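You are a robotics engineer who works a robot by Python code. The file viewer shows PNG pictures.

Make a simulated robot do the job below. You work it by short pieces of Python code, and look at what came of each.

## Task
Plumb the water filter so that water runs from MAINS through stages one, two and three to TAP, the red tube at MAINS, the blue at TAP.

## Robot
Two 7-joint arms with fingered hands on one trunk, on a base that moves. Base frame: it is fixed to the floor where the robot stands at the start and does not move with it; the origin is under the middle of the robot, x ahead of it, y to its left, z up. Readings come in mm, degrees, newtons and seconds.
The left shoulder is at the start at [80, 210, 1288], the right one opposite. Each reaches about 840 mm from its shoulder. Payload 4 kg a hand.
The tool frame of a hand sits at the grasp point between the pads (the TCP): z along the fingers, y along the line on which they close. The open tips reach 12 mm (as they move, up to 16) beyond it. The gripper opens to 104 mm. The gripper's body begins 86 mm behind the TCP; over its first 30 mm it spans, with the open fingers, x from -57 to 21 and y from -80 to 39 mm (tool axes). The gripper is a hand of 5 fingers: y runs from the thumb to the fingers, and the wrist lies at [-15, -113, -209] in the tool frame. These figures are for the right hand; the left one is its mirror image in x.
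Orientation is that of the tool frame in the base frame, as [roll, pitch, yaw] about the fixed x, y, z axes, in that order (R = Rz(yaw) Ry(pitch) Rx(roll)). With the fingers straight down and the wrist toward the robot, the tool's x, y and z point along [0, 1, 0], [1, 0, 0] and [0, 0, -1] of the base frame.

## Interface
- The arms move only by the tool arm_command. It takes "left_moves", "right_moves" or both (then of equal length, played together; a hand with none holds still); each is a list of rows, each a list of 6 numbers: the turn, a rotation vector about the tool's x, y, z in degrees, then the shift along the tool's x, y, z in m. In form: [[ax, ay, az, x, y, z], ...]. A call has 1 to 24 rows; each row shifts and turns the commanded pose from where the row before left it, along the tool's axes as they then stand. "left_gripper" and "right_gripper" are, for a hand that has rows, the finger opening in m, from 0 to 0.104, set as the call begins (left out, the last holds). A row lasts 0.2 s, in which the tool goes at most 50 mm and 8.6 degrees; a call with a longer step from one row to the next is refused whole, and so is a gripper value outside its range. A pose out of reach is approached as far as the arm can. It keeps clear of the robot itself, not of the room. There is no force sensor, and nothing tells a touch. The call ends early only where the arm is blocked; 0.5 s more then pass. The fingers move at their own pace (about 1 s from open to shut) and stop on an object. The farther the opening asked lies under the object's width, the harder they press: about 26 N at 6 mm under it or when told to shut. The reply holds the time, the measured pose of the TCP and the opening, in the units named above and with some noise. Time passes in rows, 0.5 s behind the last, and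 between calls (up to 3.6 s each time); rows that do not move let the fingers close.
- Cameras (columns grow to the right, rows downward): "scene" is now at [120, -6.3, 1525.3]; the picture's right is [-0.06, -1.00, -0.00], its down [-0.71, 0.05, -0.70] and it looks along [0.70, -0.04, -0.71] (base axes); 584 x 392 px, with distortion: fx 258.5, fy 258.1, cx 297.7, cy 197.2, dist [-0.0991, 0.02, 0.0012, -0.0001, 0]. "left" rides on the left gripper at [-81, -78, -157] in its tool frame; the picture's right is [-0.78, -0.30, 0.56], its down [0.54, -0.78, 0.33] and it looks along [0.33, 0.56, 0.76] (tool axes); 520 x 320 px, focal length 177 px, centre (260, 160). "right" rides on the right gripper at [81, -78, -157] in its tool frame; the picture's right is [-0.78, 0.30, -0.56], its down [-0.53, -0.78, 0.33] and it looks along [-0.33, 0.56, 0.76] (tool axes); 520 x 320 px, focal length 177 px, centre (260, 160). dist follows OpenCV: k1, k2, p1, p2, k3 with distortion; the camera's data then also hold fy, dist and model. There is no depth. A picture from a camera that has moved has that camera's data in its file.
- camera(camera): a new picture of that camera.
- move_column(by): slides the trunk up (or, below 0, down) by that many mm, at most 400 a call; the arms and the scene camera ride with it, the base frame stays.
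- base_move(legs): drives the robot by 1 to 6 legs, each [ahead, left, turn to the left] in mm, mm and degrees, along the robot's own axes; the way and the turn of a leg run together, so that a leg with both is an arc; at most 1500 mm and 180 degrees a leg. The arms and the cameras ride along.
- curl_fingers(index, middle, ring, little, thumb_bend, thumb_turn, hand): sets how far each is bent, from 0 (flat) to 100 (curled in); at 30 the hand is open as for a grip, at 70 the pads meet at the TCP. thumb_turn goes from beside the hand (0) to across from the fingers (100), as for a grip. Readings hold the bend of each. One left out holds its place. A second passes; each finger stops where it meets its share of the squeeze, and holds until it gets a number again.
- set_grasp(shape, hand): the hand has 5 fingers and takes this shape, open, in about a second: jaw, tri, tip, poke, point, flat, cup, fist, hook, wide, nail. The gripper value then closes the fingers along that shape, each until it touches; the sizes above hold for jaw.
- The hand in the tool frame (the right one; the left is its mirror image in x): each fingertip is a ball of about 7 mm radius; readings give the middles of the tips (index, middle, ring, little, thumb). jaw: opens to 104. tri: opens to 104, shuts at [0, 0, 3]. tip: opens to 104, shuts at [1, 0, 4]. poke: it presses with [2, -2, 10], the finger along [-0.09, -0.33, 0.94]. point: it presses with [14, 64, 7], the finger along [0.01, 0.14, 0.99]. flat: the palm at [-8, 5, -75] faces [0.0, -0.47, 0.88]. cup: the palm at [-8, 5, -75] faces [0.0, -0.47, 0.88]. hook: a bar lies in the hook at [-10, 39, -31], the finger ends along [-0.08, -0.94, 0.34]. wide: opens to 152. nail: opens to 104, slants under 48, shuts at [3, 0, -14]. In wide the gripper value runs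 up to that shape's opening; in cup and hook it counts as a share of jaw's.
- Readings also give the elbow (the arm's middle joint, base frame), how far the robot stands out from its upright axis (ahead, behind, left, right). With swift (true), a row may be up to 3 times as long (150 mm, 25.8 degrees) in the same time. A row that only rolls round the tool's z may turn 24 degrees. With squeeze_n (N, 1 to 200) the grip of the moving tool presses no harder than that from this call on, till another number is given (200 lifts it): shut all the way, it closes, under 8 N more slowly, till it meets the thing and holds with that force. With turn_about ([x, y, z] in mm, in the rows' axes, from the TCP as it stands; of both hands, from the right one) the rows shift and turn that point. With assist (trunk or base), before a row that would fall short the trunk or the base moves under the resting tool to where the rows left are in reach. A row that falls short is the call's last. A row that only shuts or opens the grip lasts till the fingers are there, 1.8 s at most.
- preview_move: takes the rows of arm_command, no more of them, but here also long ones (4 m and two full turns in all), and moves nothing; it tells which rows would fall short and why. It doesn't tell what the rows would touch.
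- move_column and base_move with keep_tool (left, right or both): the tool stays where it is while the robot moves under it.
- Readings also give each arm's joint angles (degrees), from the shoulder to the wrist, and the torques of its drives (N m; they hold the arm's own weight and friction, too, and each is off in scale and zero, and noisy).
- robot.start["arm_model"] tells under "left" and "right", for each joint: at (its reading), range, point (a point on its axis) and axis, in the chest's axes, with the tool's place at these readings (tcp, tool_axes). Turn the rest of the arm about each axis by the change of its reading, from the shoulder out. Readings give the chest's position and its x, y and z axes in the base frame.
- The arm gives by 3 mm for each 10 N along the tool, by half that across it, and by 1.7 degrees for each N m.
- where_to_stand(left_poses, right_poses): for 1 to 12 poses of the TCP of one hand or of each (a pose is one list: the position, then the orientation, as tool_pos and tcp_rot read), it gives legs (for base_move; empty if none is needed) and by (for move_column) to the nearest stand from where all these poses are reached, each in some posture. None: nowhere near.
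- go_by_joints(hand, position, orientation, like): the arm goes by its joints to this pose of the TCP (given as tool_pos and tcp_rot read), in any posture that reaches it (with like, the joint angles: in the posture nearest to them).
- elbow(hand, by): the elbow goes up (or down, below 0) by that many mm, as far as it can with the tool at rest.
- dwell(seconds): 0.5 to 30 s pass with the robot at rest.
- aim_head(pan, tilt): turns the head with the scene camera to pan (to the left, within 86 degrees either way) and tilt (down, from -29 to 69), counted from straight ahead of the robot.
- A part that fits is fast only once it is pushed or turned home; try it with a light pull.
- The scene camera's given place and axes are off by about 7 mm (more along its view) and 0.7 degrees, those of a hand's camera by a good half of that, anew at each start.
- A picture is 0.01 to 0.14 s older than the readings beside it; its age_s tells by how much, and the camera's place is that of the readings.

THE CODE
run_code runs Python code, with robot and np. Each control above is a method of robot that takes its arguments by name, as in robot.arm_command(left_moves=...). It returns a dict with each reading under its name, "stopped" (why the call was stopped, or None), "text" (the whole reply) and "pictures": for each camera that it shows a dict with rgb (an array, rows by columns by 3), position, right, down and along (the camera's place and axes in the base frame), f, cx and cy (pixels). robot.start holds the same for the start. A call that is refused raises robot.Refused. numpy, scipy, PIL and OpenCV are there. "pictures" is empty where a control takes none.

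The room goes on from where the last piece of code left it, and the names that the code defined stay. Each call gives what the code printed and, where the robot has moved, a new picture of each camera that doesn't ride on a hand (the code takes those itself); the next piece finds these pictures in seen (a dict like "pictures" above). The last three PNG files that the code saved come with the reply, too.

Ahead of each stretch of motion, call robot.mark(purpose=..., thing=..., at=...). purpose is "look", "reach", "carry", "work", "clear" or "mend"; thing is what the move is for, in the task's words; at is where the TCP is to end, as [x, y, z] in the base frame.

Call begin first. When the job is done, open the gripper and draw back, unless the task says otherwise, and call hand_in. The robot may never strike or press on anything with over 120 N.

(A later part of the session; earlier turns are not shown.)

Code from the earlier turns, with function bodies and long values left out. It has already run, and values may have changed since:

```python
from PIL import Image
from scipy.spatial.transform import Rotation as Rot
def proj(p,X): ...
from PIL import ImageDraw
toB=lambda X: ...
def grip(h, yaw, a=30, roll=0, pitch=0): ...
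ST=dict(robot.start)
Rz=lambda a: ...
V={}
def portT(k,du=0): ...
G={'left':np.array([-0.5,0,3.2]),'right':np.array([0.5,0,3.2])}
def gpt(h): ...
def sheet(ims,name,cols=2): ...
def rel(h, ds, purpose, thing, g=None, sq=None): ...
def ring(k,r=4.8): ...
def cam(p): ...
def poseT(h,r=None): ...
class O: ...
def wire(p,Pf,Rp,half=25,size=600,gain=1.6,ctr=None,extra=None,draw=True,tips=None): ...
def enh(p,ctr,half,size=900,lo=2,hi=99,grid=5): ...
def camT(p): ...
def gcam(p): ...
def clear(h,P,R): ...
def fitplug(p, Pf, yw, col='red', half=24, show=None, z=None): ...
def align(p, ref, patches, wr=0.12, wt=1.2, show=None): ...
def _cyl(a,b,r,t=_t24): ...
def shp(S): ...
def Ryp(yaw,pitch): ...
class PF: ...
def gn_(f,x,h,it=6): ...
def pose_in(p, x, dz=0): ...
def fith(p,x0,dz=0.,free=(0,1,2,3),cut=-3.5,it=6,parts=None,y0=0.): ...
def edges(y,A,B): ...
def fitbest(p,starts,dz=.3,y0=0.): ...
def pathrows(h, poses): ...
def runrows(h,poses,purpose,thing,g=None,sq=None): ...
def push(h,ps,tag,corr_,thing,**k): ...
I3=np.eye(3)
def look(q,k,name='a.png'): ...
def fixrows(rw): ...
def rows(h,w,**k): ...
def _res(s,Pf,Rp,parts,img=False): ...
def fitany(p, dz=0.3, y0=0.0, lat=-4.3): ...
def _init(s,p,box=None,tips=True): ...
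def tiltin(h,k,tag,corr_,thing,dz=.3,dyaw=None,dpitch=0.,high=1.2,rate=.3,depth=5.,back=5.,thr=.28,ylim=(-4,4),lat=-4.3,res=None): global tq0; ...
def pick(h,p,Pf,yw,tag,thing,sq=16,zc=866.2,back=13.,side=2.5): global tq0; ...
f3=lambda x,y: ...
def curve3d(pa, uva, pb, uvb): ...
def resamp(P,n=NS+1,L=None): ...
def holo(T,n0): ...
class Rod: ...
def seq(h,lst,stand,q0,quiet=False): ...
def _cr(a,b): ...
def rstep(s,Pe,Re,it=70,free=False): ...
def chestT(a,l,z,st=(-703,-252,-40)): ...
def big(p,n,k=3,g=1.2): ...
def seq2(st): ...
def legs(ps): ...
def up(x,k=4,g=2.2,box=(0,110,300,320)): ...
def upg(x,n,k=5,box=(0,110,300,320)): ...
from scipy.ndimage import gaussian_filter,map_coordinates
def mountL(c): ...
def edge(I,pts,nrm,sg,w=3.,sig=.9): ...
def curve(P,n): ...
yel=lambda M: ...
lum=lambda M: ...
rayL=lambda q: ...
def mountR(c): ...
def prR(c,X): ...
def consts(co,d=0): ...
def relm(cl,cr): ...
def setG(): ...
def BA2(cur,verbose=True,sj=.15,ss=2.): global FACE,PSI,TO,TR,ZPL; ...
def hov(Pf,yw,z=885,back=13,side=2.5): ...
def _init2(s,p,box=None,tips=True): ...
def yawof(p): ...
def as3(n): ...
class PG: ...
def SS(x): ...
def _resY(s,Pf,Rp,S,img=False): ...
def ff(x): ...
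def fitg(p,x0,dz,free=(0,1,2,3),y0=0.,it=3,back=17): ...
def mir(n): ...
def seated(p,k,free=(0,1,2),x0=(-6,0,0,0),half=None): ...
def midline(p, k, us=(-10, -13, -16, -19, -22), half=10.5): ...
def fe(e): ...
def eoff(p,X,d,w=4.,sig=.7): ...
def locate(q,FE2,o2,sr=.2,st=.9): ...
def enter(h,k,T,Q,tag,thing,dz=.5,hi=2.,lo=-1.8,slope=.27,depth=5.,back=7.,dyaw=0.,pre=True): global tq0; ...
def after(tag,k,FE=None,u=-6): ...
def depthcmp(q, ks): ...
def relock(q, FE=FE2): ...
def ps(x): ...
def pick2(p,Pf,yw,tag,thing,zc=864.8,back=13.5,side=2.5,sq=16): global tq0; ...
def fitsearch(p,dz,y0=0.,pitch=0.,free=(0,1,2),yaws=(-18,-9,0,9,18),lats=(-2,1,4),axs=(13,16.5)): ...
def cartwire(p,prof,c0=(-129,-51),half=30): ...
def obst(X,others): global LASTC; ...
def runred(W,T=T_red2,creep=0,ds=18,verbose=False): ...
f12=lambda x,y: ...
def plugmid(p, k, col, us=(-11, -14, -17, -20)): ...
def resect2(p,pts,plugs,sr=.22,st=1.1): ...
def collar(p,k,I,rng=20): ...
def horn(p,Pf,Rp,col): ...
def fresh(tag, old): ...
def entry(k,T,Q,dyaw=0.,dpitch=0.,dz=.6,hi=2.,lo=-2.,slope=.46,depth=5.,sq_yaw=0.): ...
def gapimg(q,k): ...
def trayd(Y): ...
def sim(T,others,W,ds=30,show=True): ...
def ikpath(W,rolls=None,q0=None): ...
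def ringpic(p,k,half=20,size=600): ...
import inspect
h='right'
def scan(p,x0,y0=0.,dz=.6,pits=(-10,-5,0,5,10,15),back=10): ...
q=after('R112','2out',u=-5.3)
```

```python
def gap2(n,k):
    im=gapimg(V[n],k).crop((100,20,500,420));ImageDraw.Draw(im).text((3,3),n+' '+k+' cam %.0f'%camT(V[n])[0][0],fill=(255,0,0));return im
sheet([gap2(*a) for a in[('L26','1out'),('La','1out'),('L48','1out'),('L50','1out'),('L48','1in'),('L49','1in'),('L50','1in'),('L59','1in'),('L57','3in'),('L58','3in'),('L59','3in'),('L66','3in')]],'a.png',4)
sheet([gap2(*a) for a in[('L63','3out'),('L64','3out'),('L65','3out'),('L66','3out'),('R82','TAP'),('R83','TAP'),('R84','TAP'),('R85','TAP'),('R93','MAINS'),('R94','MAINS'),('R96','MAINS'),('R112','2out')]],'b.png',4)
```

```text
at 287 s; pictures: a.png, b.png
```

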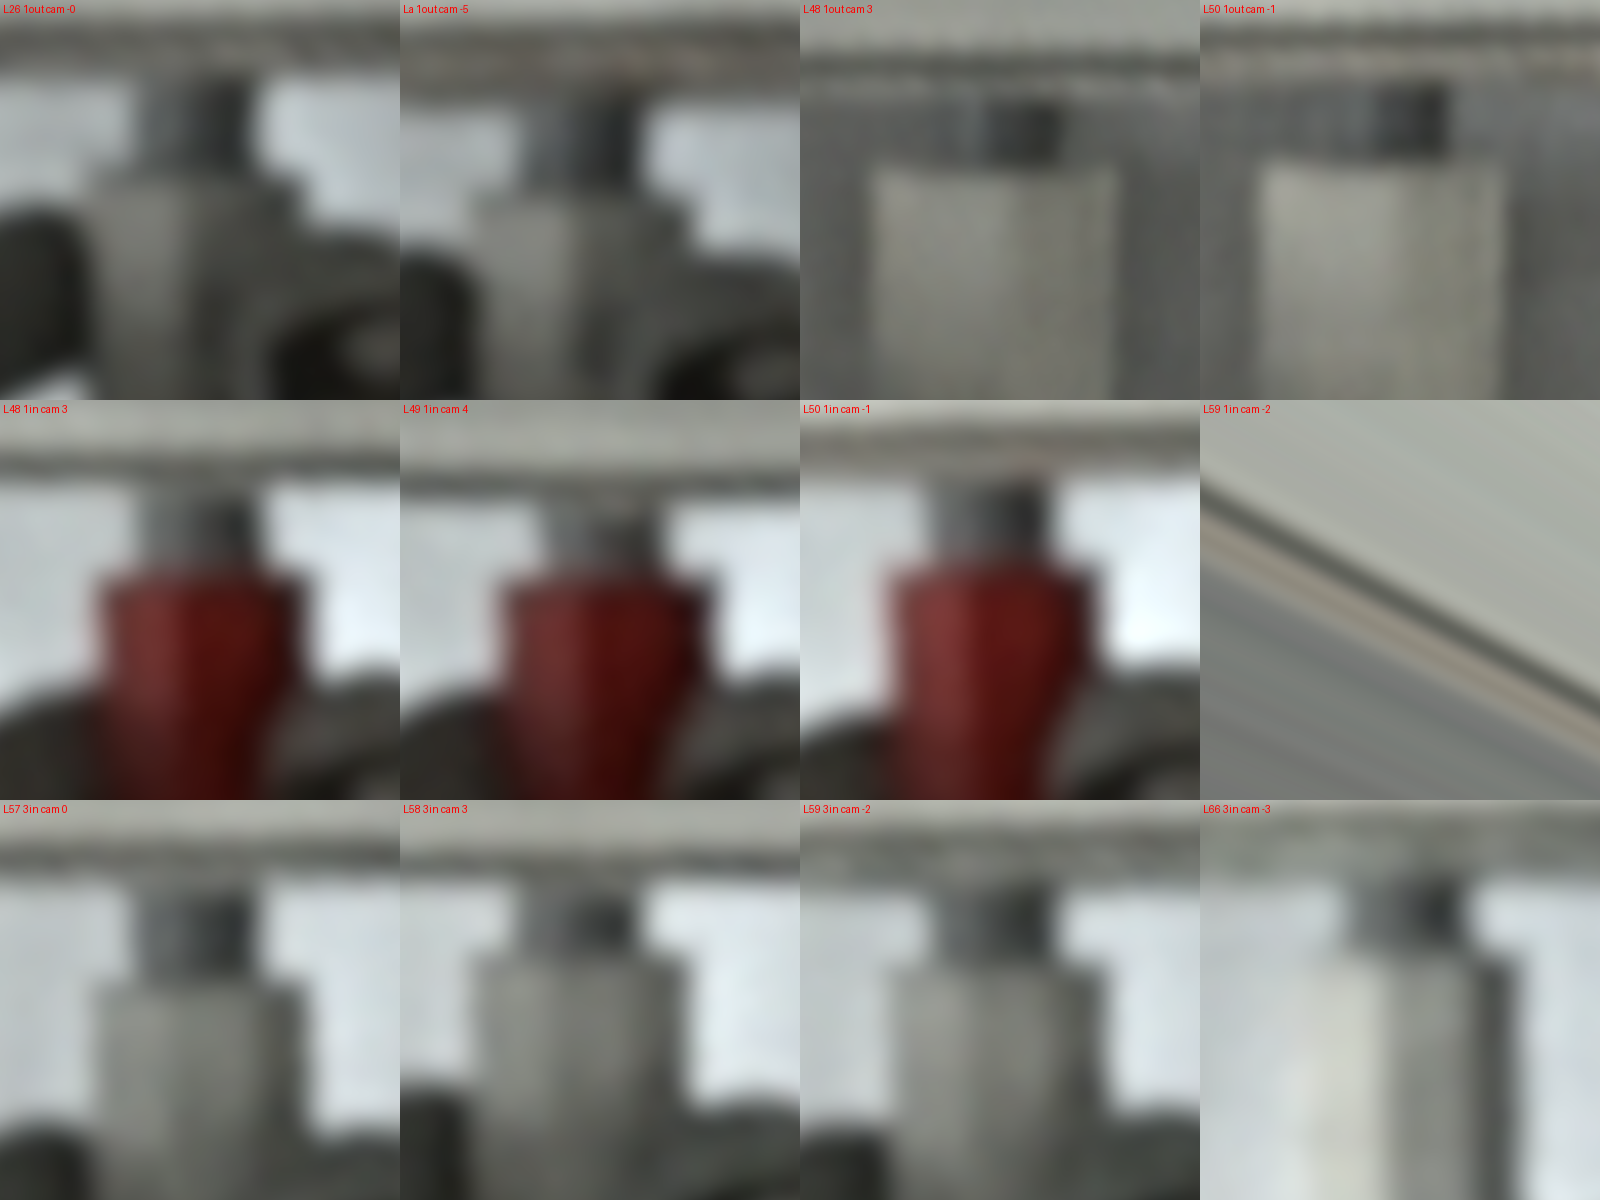

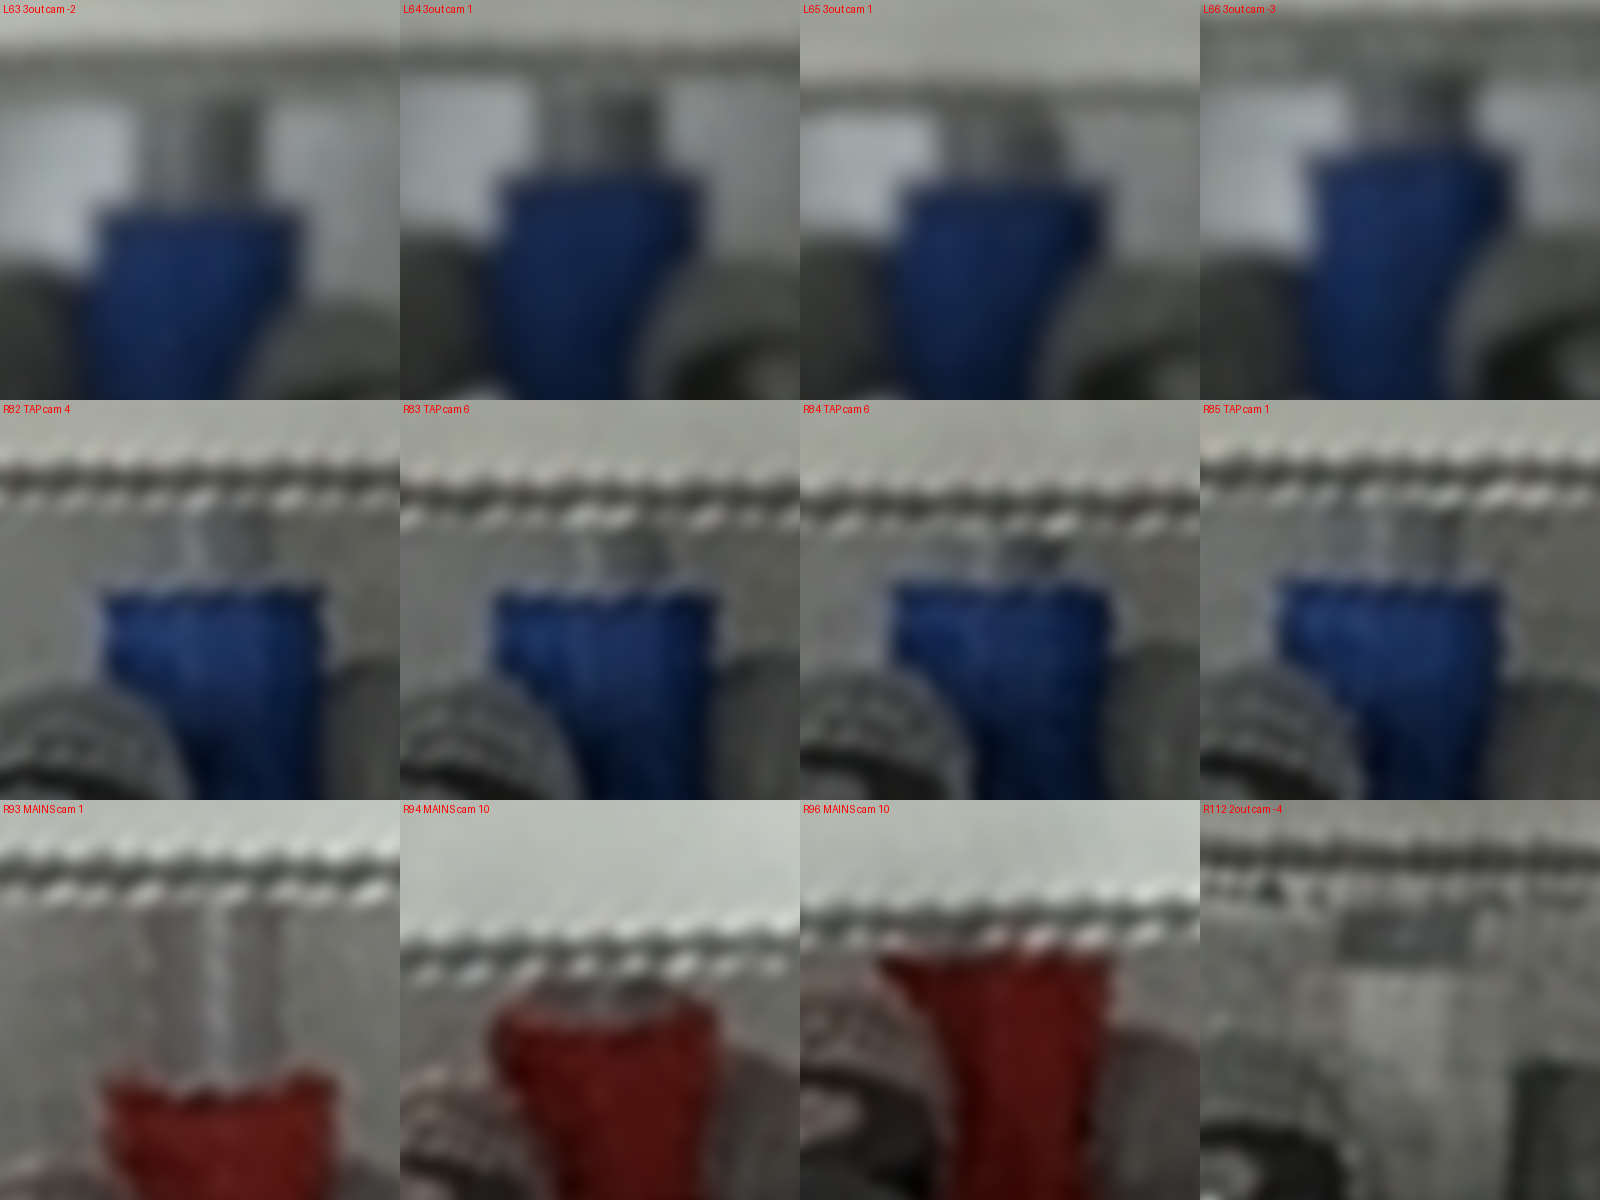

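```python
rel(h,[(4,.5,0),(4,.5,0),(4,0,0),(3,0,0),(2,0,0),(1,0,0)],'work','white tube, end for stage two OUT')
q=after('R113','2out',u=-4.2)
sheet([gapimg(q,'2out'),gapimg(q,'3in'),gapimg(q,'3out')],'b.png',3)
```

```text
pinch [  -8.54 -145.14  906.92] moved [8.41 0.37 0.41] turn [-0.11  0.59 -0.5 ] open 11.5 stopped None tq [-1.21, 12.67, -4.96, 3.65, 0.54, 3.03, 0.32]
R113 g [  -8.54 -145.14  906.92] [  -8.04 -144.94  908.37] F [11.07  3.48 -0.22] [0.9, 12.3, 4.3] [0.1, -14.6, 2.8] 11.5
at 289 s; pictures: scene, a.png, b.png
```

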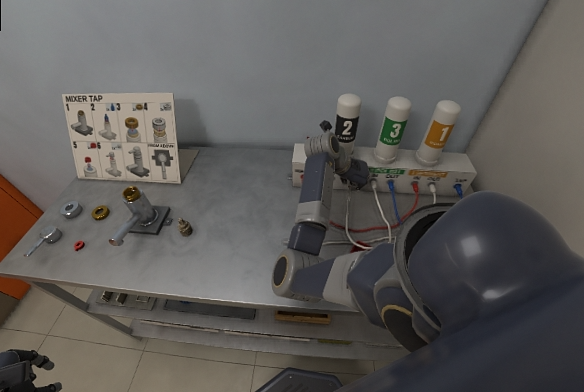

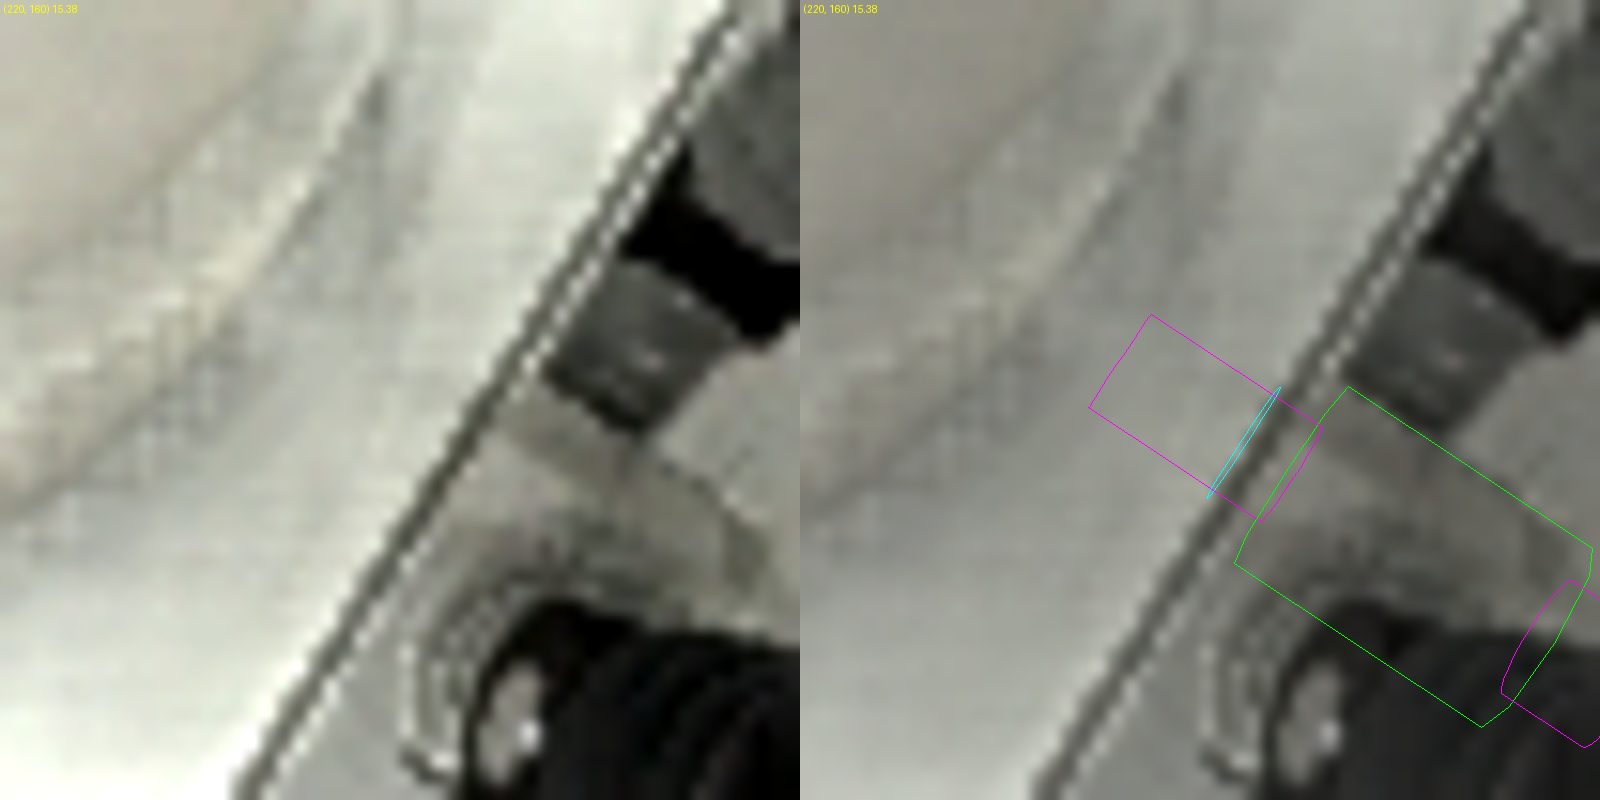

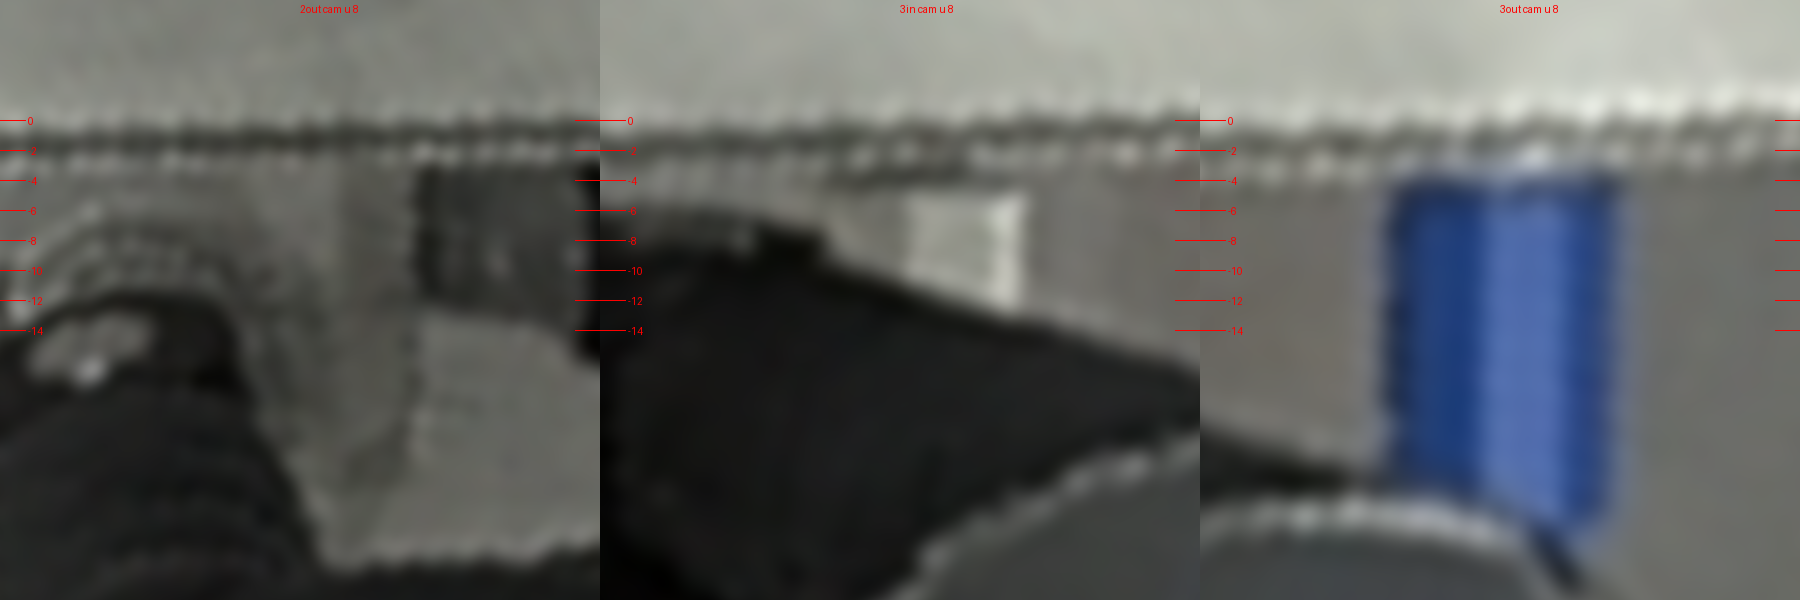

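```python
rel(h,[(2,0,0),(1.5,0,0)],'work','white tube, end for stage two OUT')
q=after('R114','2out',u=-1)
sheet([gapimg(q,'2out'),gapimg(q,'3in'),gapimg(q,'3out')],'b.png',3)
```

```text
pinch [ -16.34 -150.28  905.08] moved [-7.67 -5.06 -1.8 ] turn [ 0.13  0.94 -1.72] open 12.3 stopped None tq [-3.45, 19.7, -10.11, 4.07, 1.89, 8.08, 0.53]
R114 g [ -16.34 -150.28  905.08] [ -14.7  -151.49  904.89] F [31.04  8.06  3.25] [10.5, 7.7, 3.1] [6.1, -17.1, 2.6] 12.3
at 290 s; pictures: scene, a.png, b.png
```

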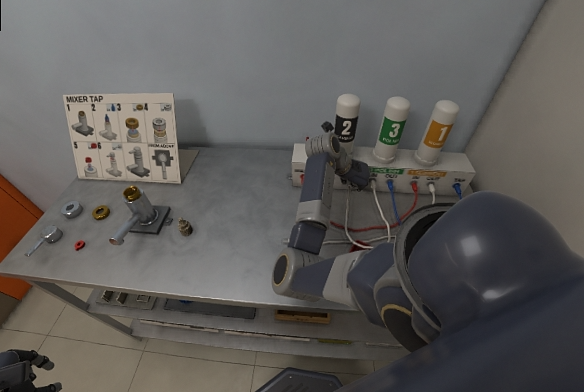

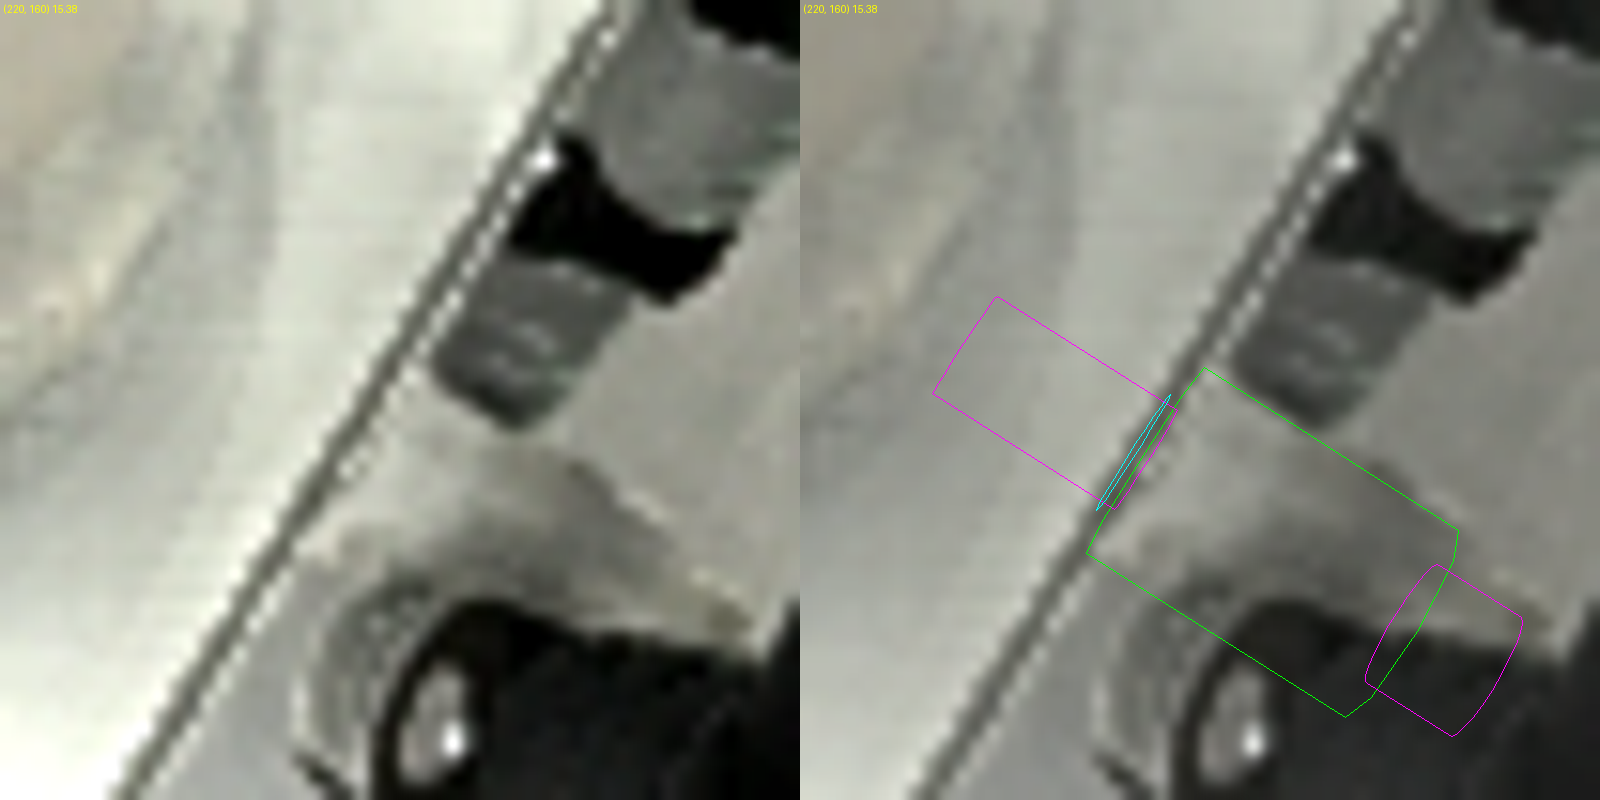

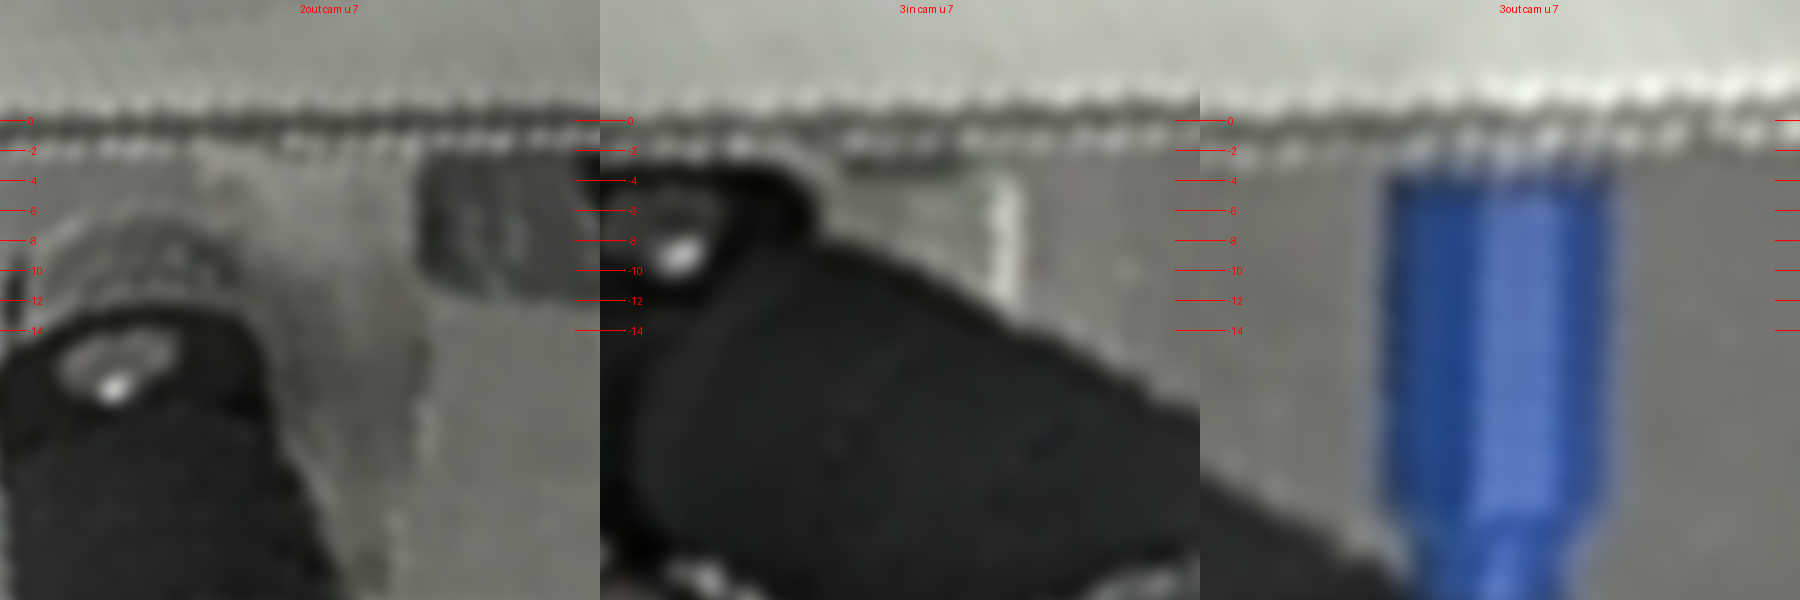

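```python
rel(h,[(-6,0,0),(-6,-.5,0),(-5,-.5,0),(-4,0,0)],'work','white tube, end for stage two OUT')
q=after('R115','2out',u=-.5)
sheet([gapimg(q,'2out'),gapimg(q,'3in'),gapimg(q,'3out')],'b.png',3)
```

```text
pinch [ -20.36 -147.95  903.92] moved [-4.14  2.29 -1.21] turn [-0.01 -1.12  0.74] open 11.1 stopped None tq [-3.95, 10.55, -4.7, 3.5, 0.5, 0.82, -0.42]
R115 g [ -20.36 -147.95  903.92] [ -18.73 -148.3   903.93] F [-1.2   7.09  1.96] [14.2, 10.1, 4.6] [8.4, -15.1, 2.9] 11.1
at 291 s; pictures: scene, a.png, b.png
```

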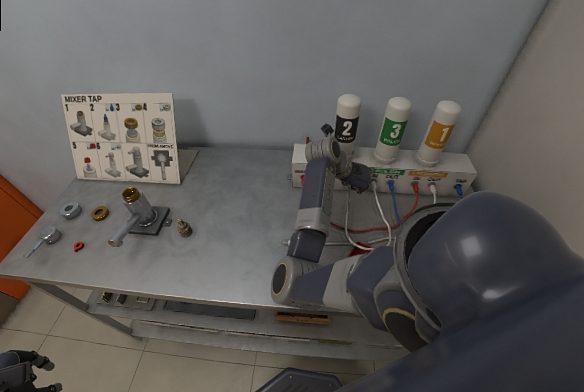

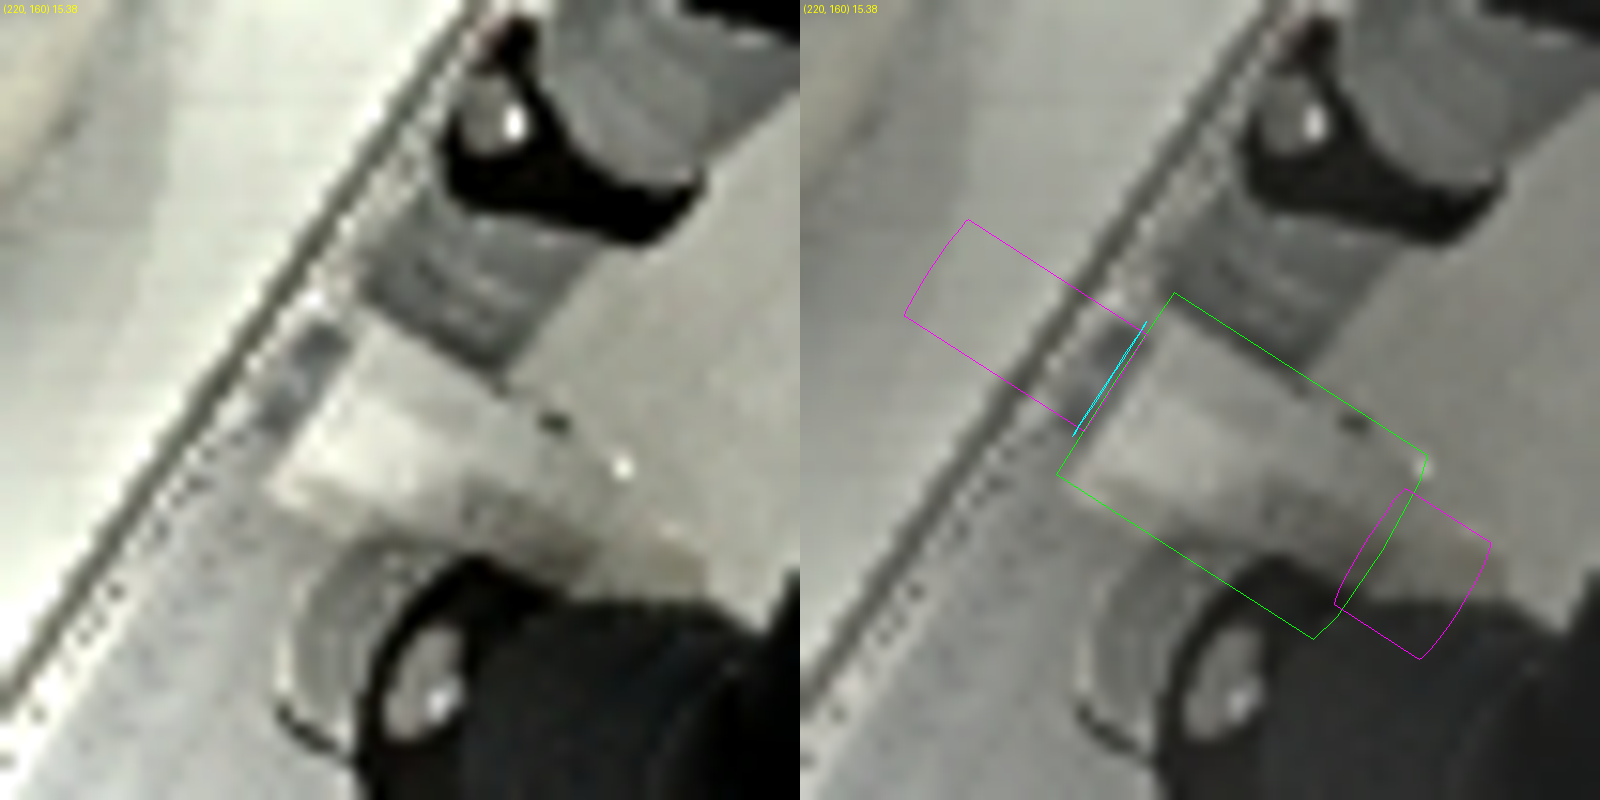

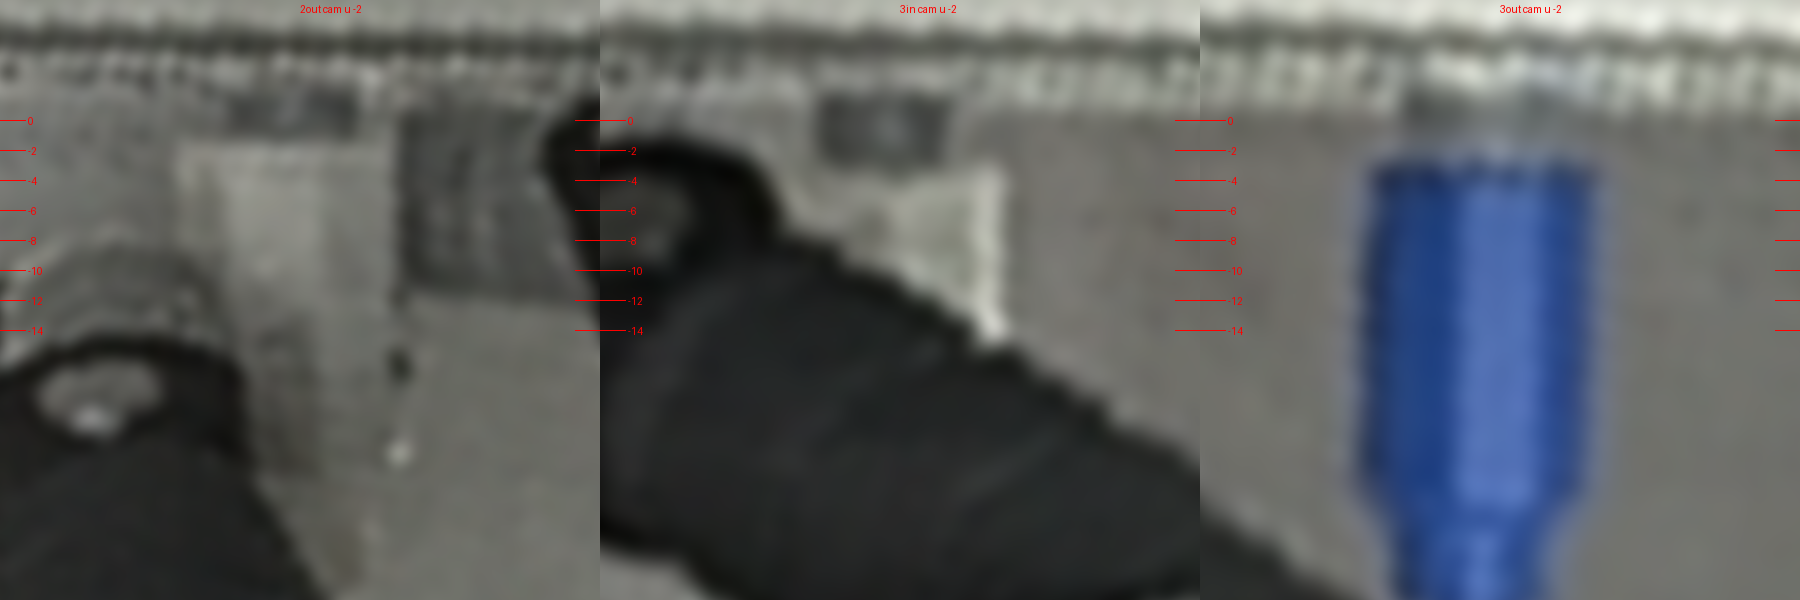

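```python
def strip(q,k,u0=8,u1=-40,w=14,s=15,lo=None,hi=None):
    c=cam(q);o=camT(q)[0];ax=np.array([1.,0,0]);X0=portT(k);vw=(o-X0)/np.linalg.norm(o-X0);d=np.cross(vw,ax);d/=np.linalg.norm(d);d*=np.sign(d[1])
    H,W=int((u0-u1)*s),int(2*w*s);uu,vv=np.meshgrid(np.linspace(u0,u1,H),np.linspace(w,-w,W),indexing='ij');X=X0+uu.reshape(-1,1)*ax+vv.reshape(-1,1)*d;uv=proj(c,toB(X))
    I=np.stack([map_coordinates(q['rgb'][...,i].astype(float),[uv[:,1],uv[:,0]],order=3,mode='nearest') for i in range(3)],-1).reshape(H,W,3)
    sub=I[H//3:,W//2:];l,h_=(np.percentile(sub,12),np.percentile(sub,99)) if lo is None else (lo,hi)
    im=Image.fromarray(np.clip((I-l)/(h_-l)*230,0,255).astype(np.uint8));dr=ImageDraw.Draw(im)
    for u in range(0,u1,-2): y=(u0-u)*s;dr.line([W-20,y,W,y],fill=(255,0,0));dr.text((W-42,y-5),str(u),fill=(255,0,0))
    return im
def row(ims,name):
    W=Image.new('RGB',(sum(m.width for m in ims),max(m.height for m in ims)));x=0
    for m in ims: W.paste(m,(x,0));x+=m.width
    W.save(name)
row([strip(V[n],'2out',w=11,lo=45,hi=115) for n in('R110','R111','R112','R113','R114','R115')],'a.png')
row([strip(V[n],'3out',w=11,lo=20,hi=135) for n in('R110','R111','R112','R113','R114','R115')],'b.png')
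```

```text
at 291 s; pictures: a.png, b.png
```

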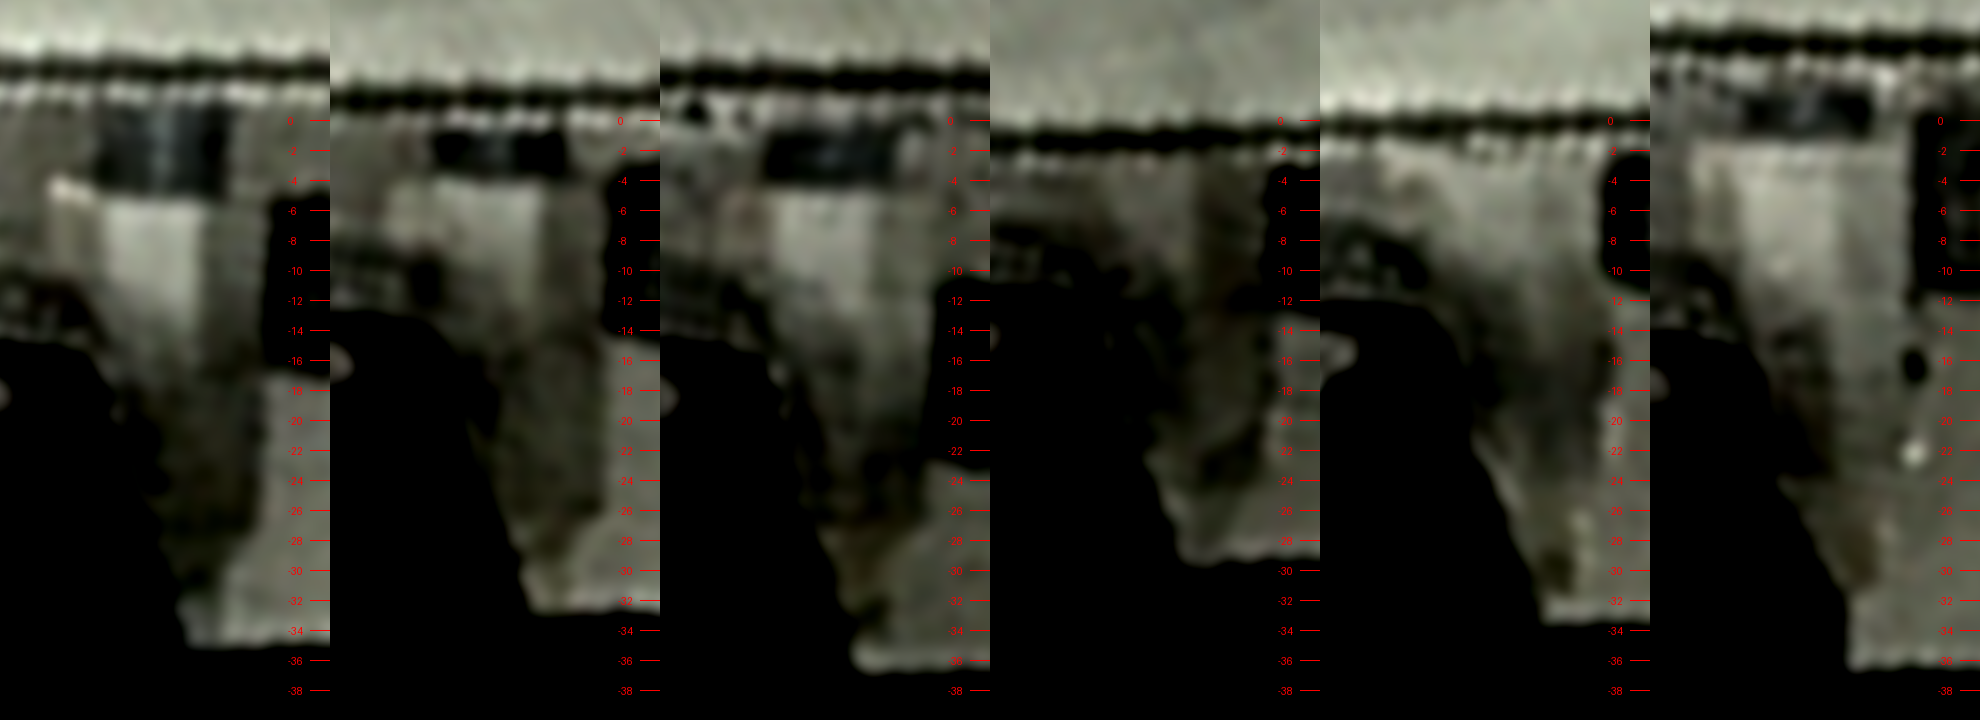

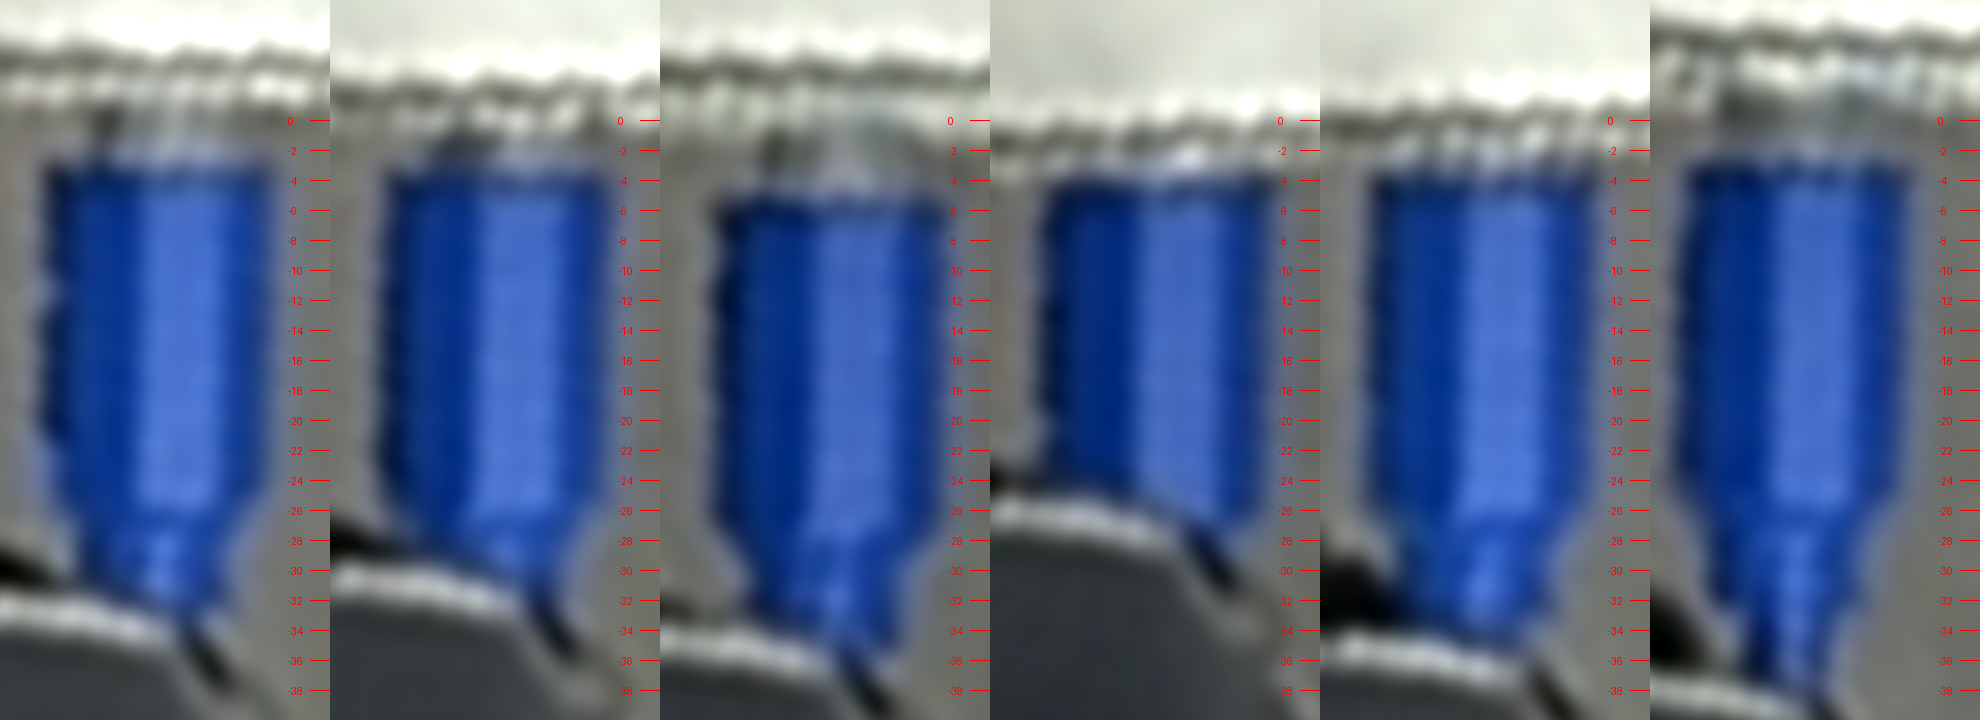

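```python
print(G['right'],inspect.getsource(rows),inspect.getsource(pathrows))
print(poseT(h),gpt(h))
```

```text
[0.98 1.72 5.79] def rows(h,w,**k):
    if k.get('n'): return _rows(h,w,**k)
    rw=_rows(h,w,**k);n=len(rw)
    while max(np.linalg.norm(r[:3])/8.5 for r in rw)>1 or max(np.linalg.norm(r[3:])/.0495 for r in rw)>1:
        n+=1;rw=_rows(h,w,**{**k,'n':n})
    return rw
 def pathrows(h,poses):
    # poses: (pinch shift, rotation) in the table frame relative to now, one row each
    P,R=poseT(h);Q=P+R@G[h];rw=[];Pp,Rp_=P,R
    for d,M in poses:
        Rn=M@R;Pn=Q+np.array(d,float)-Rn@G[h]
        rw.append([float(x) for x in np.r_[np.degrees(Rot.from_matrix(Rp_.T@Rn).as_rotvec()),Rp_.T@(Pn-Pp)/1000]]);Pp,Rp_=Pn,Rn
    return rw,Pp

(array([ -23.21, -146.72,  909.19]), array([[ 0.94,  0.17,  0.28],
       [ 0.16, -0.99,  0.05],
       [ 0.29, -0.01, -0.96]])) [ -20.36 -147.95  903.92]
at 291 s; pictures: none, as the robot has not moved
```

```python
R0=poseT(h)[1];M=grip(h,0,25)@R0.T;rv=Rot.from_matrix(M).as_rotvec();print(np.degrees(rv))
d=np.array([0,-1.5,-.9])
runrows(h,[(d*0,I3),(d*0,I3)]+[(d*s,Rot.from_rotvec(rv*s).as_matrix()) for s in(.3,.7,1.)],'mend','white tube, end for stage two OUT',g=24)
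tq0=np.array(ST['right_joint torques'])
q=after('R116','2out',u=-3.3)
row([strip(q,k,lo=30,hi=135) for k in('2out','3in','3out','1in')],'b.png')
```

```text
[ 0.37 -8.28 -9.67]
Traceback (most recent call last):
  File "code224", line 5, in <module>
    q=after('R116','2out',u=-3.3)
  File "code168", line 3, in after
    print(tag,'g',gpt(h),gcam(q),'F',force(h,np.array(ST['right_joint torques'])-tq0)[0],ST['right_fingertips'][0],ST['right_fingertips'][4],ST['right_opening'])
                         ~~~~^^^
  File "code59", line 13, in gcam
    def gcam(p): P,R=toolcam(p);return P+R@G[p['cam']]
                     ~~~~~~~^^^
  File "code59", line 11, in toolcam
    h=p['cam'];o,Rc=camT(p);c=CC[h];Rm=MN[h][1]@rv(c[:3]);pm=MN[h][0]+MN[h][1]@c[3:]
                                                ~~^^^^^^^
TypeError: 'numpy.ndarray' object is not callable
at 293 s; pictures: scene
```

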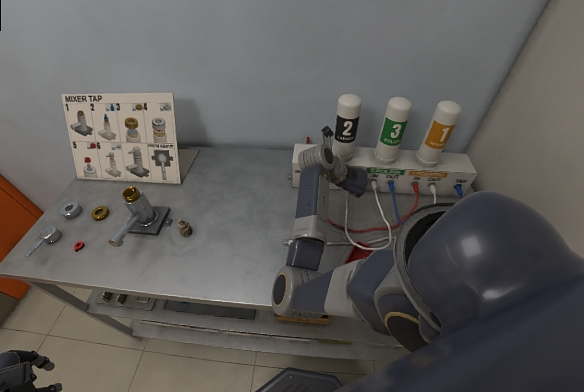

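```python
import linecache
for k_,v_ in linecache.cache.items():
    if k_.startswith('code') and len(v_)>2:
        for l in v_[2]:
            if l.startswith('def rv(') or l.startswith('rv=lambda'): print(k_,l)
rv=lambda x:Rot.from_rotvec(np.radians(x)).as_matrix()
print(gcam(V['R115']),gcam(V['R107']))
q=V['R116'];print(gpt(h),gcam(q),ST['right_fingertips'],ST['right_opening'])
sheet([enh(q,(246,186),26,800),wire(q,portT('2out',-3.3),Rz(0),half=26,size=800,gain=1.8,ctr=(246,186),extra=[ring('2out')])],'a.png',2)
row([strip(q,k,lo=30,hi=135) for k in('2out','3in','3out','1in')],'b.png')
```

```text
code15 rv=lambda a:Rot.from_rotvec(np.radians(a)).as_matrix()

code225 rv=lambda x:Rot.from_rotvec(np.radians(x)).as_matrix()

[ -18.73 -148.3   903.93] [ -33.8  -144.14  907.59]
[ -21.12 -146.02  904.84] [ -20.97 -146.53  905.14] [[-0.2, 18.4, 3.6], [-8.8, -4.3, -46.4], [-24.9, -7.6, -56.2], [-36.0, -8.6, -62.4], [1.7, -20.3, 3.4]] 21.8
at 293 s; pictures: a.png, b.png
```

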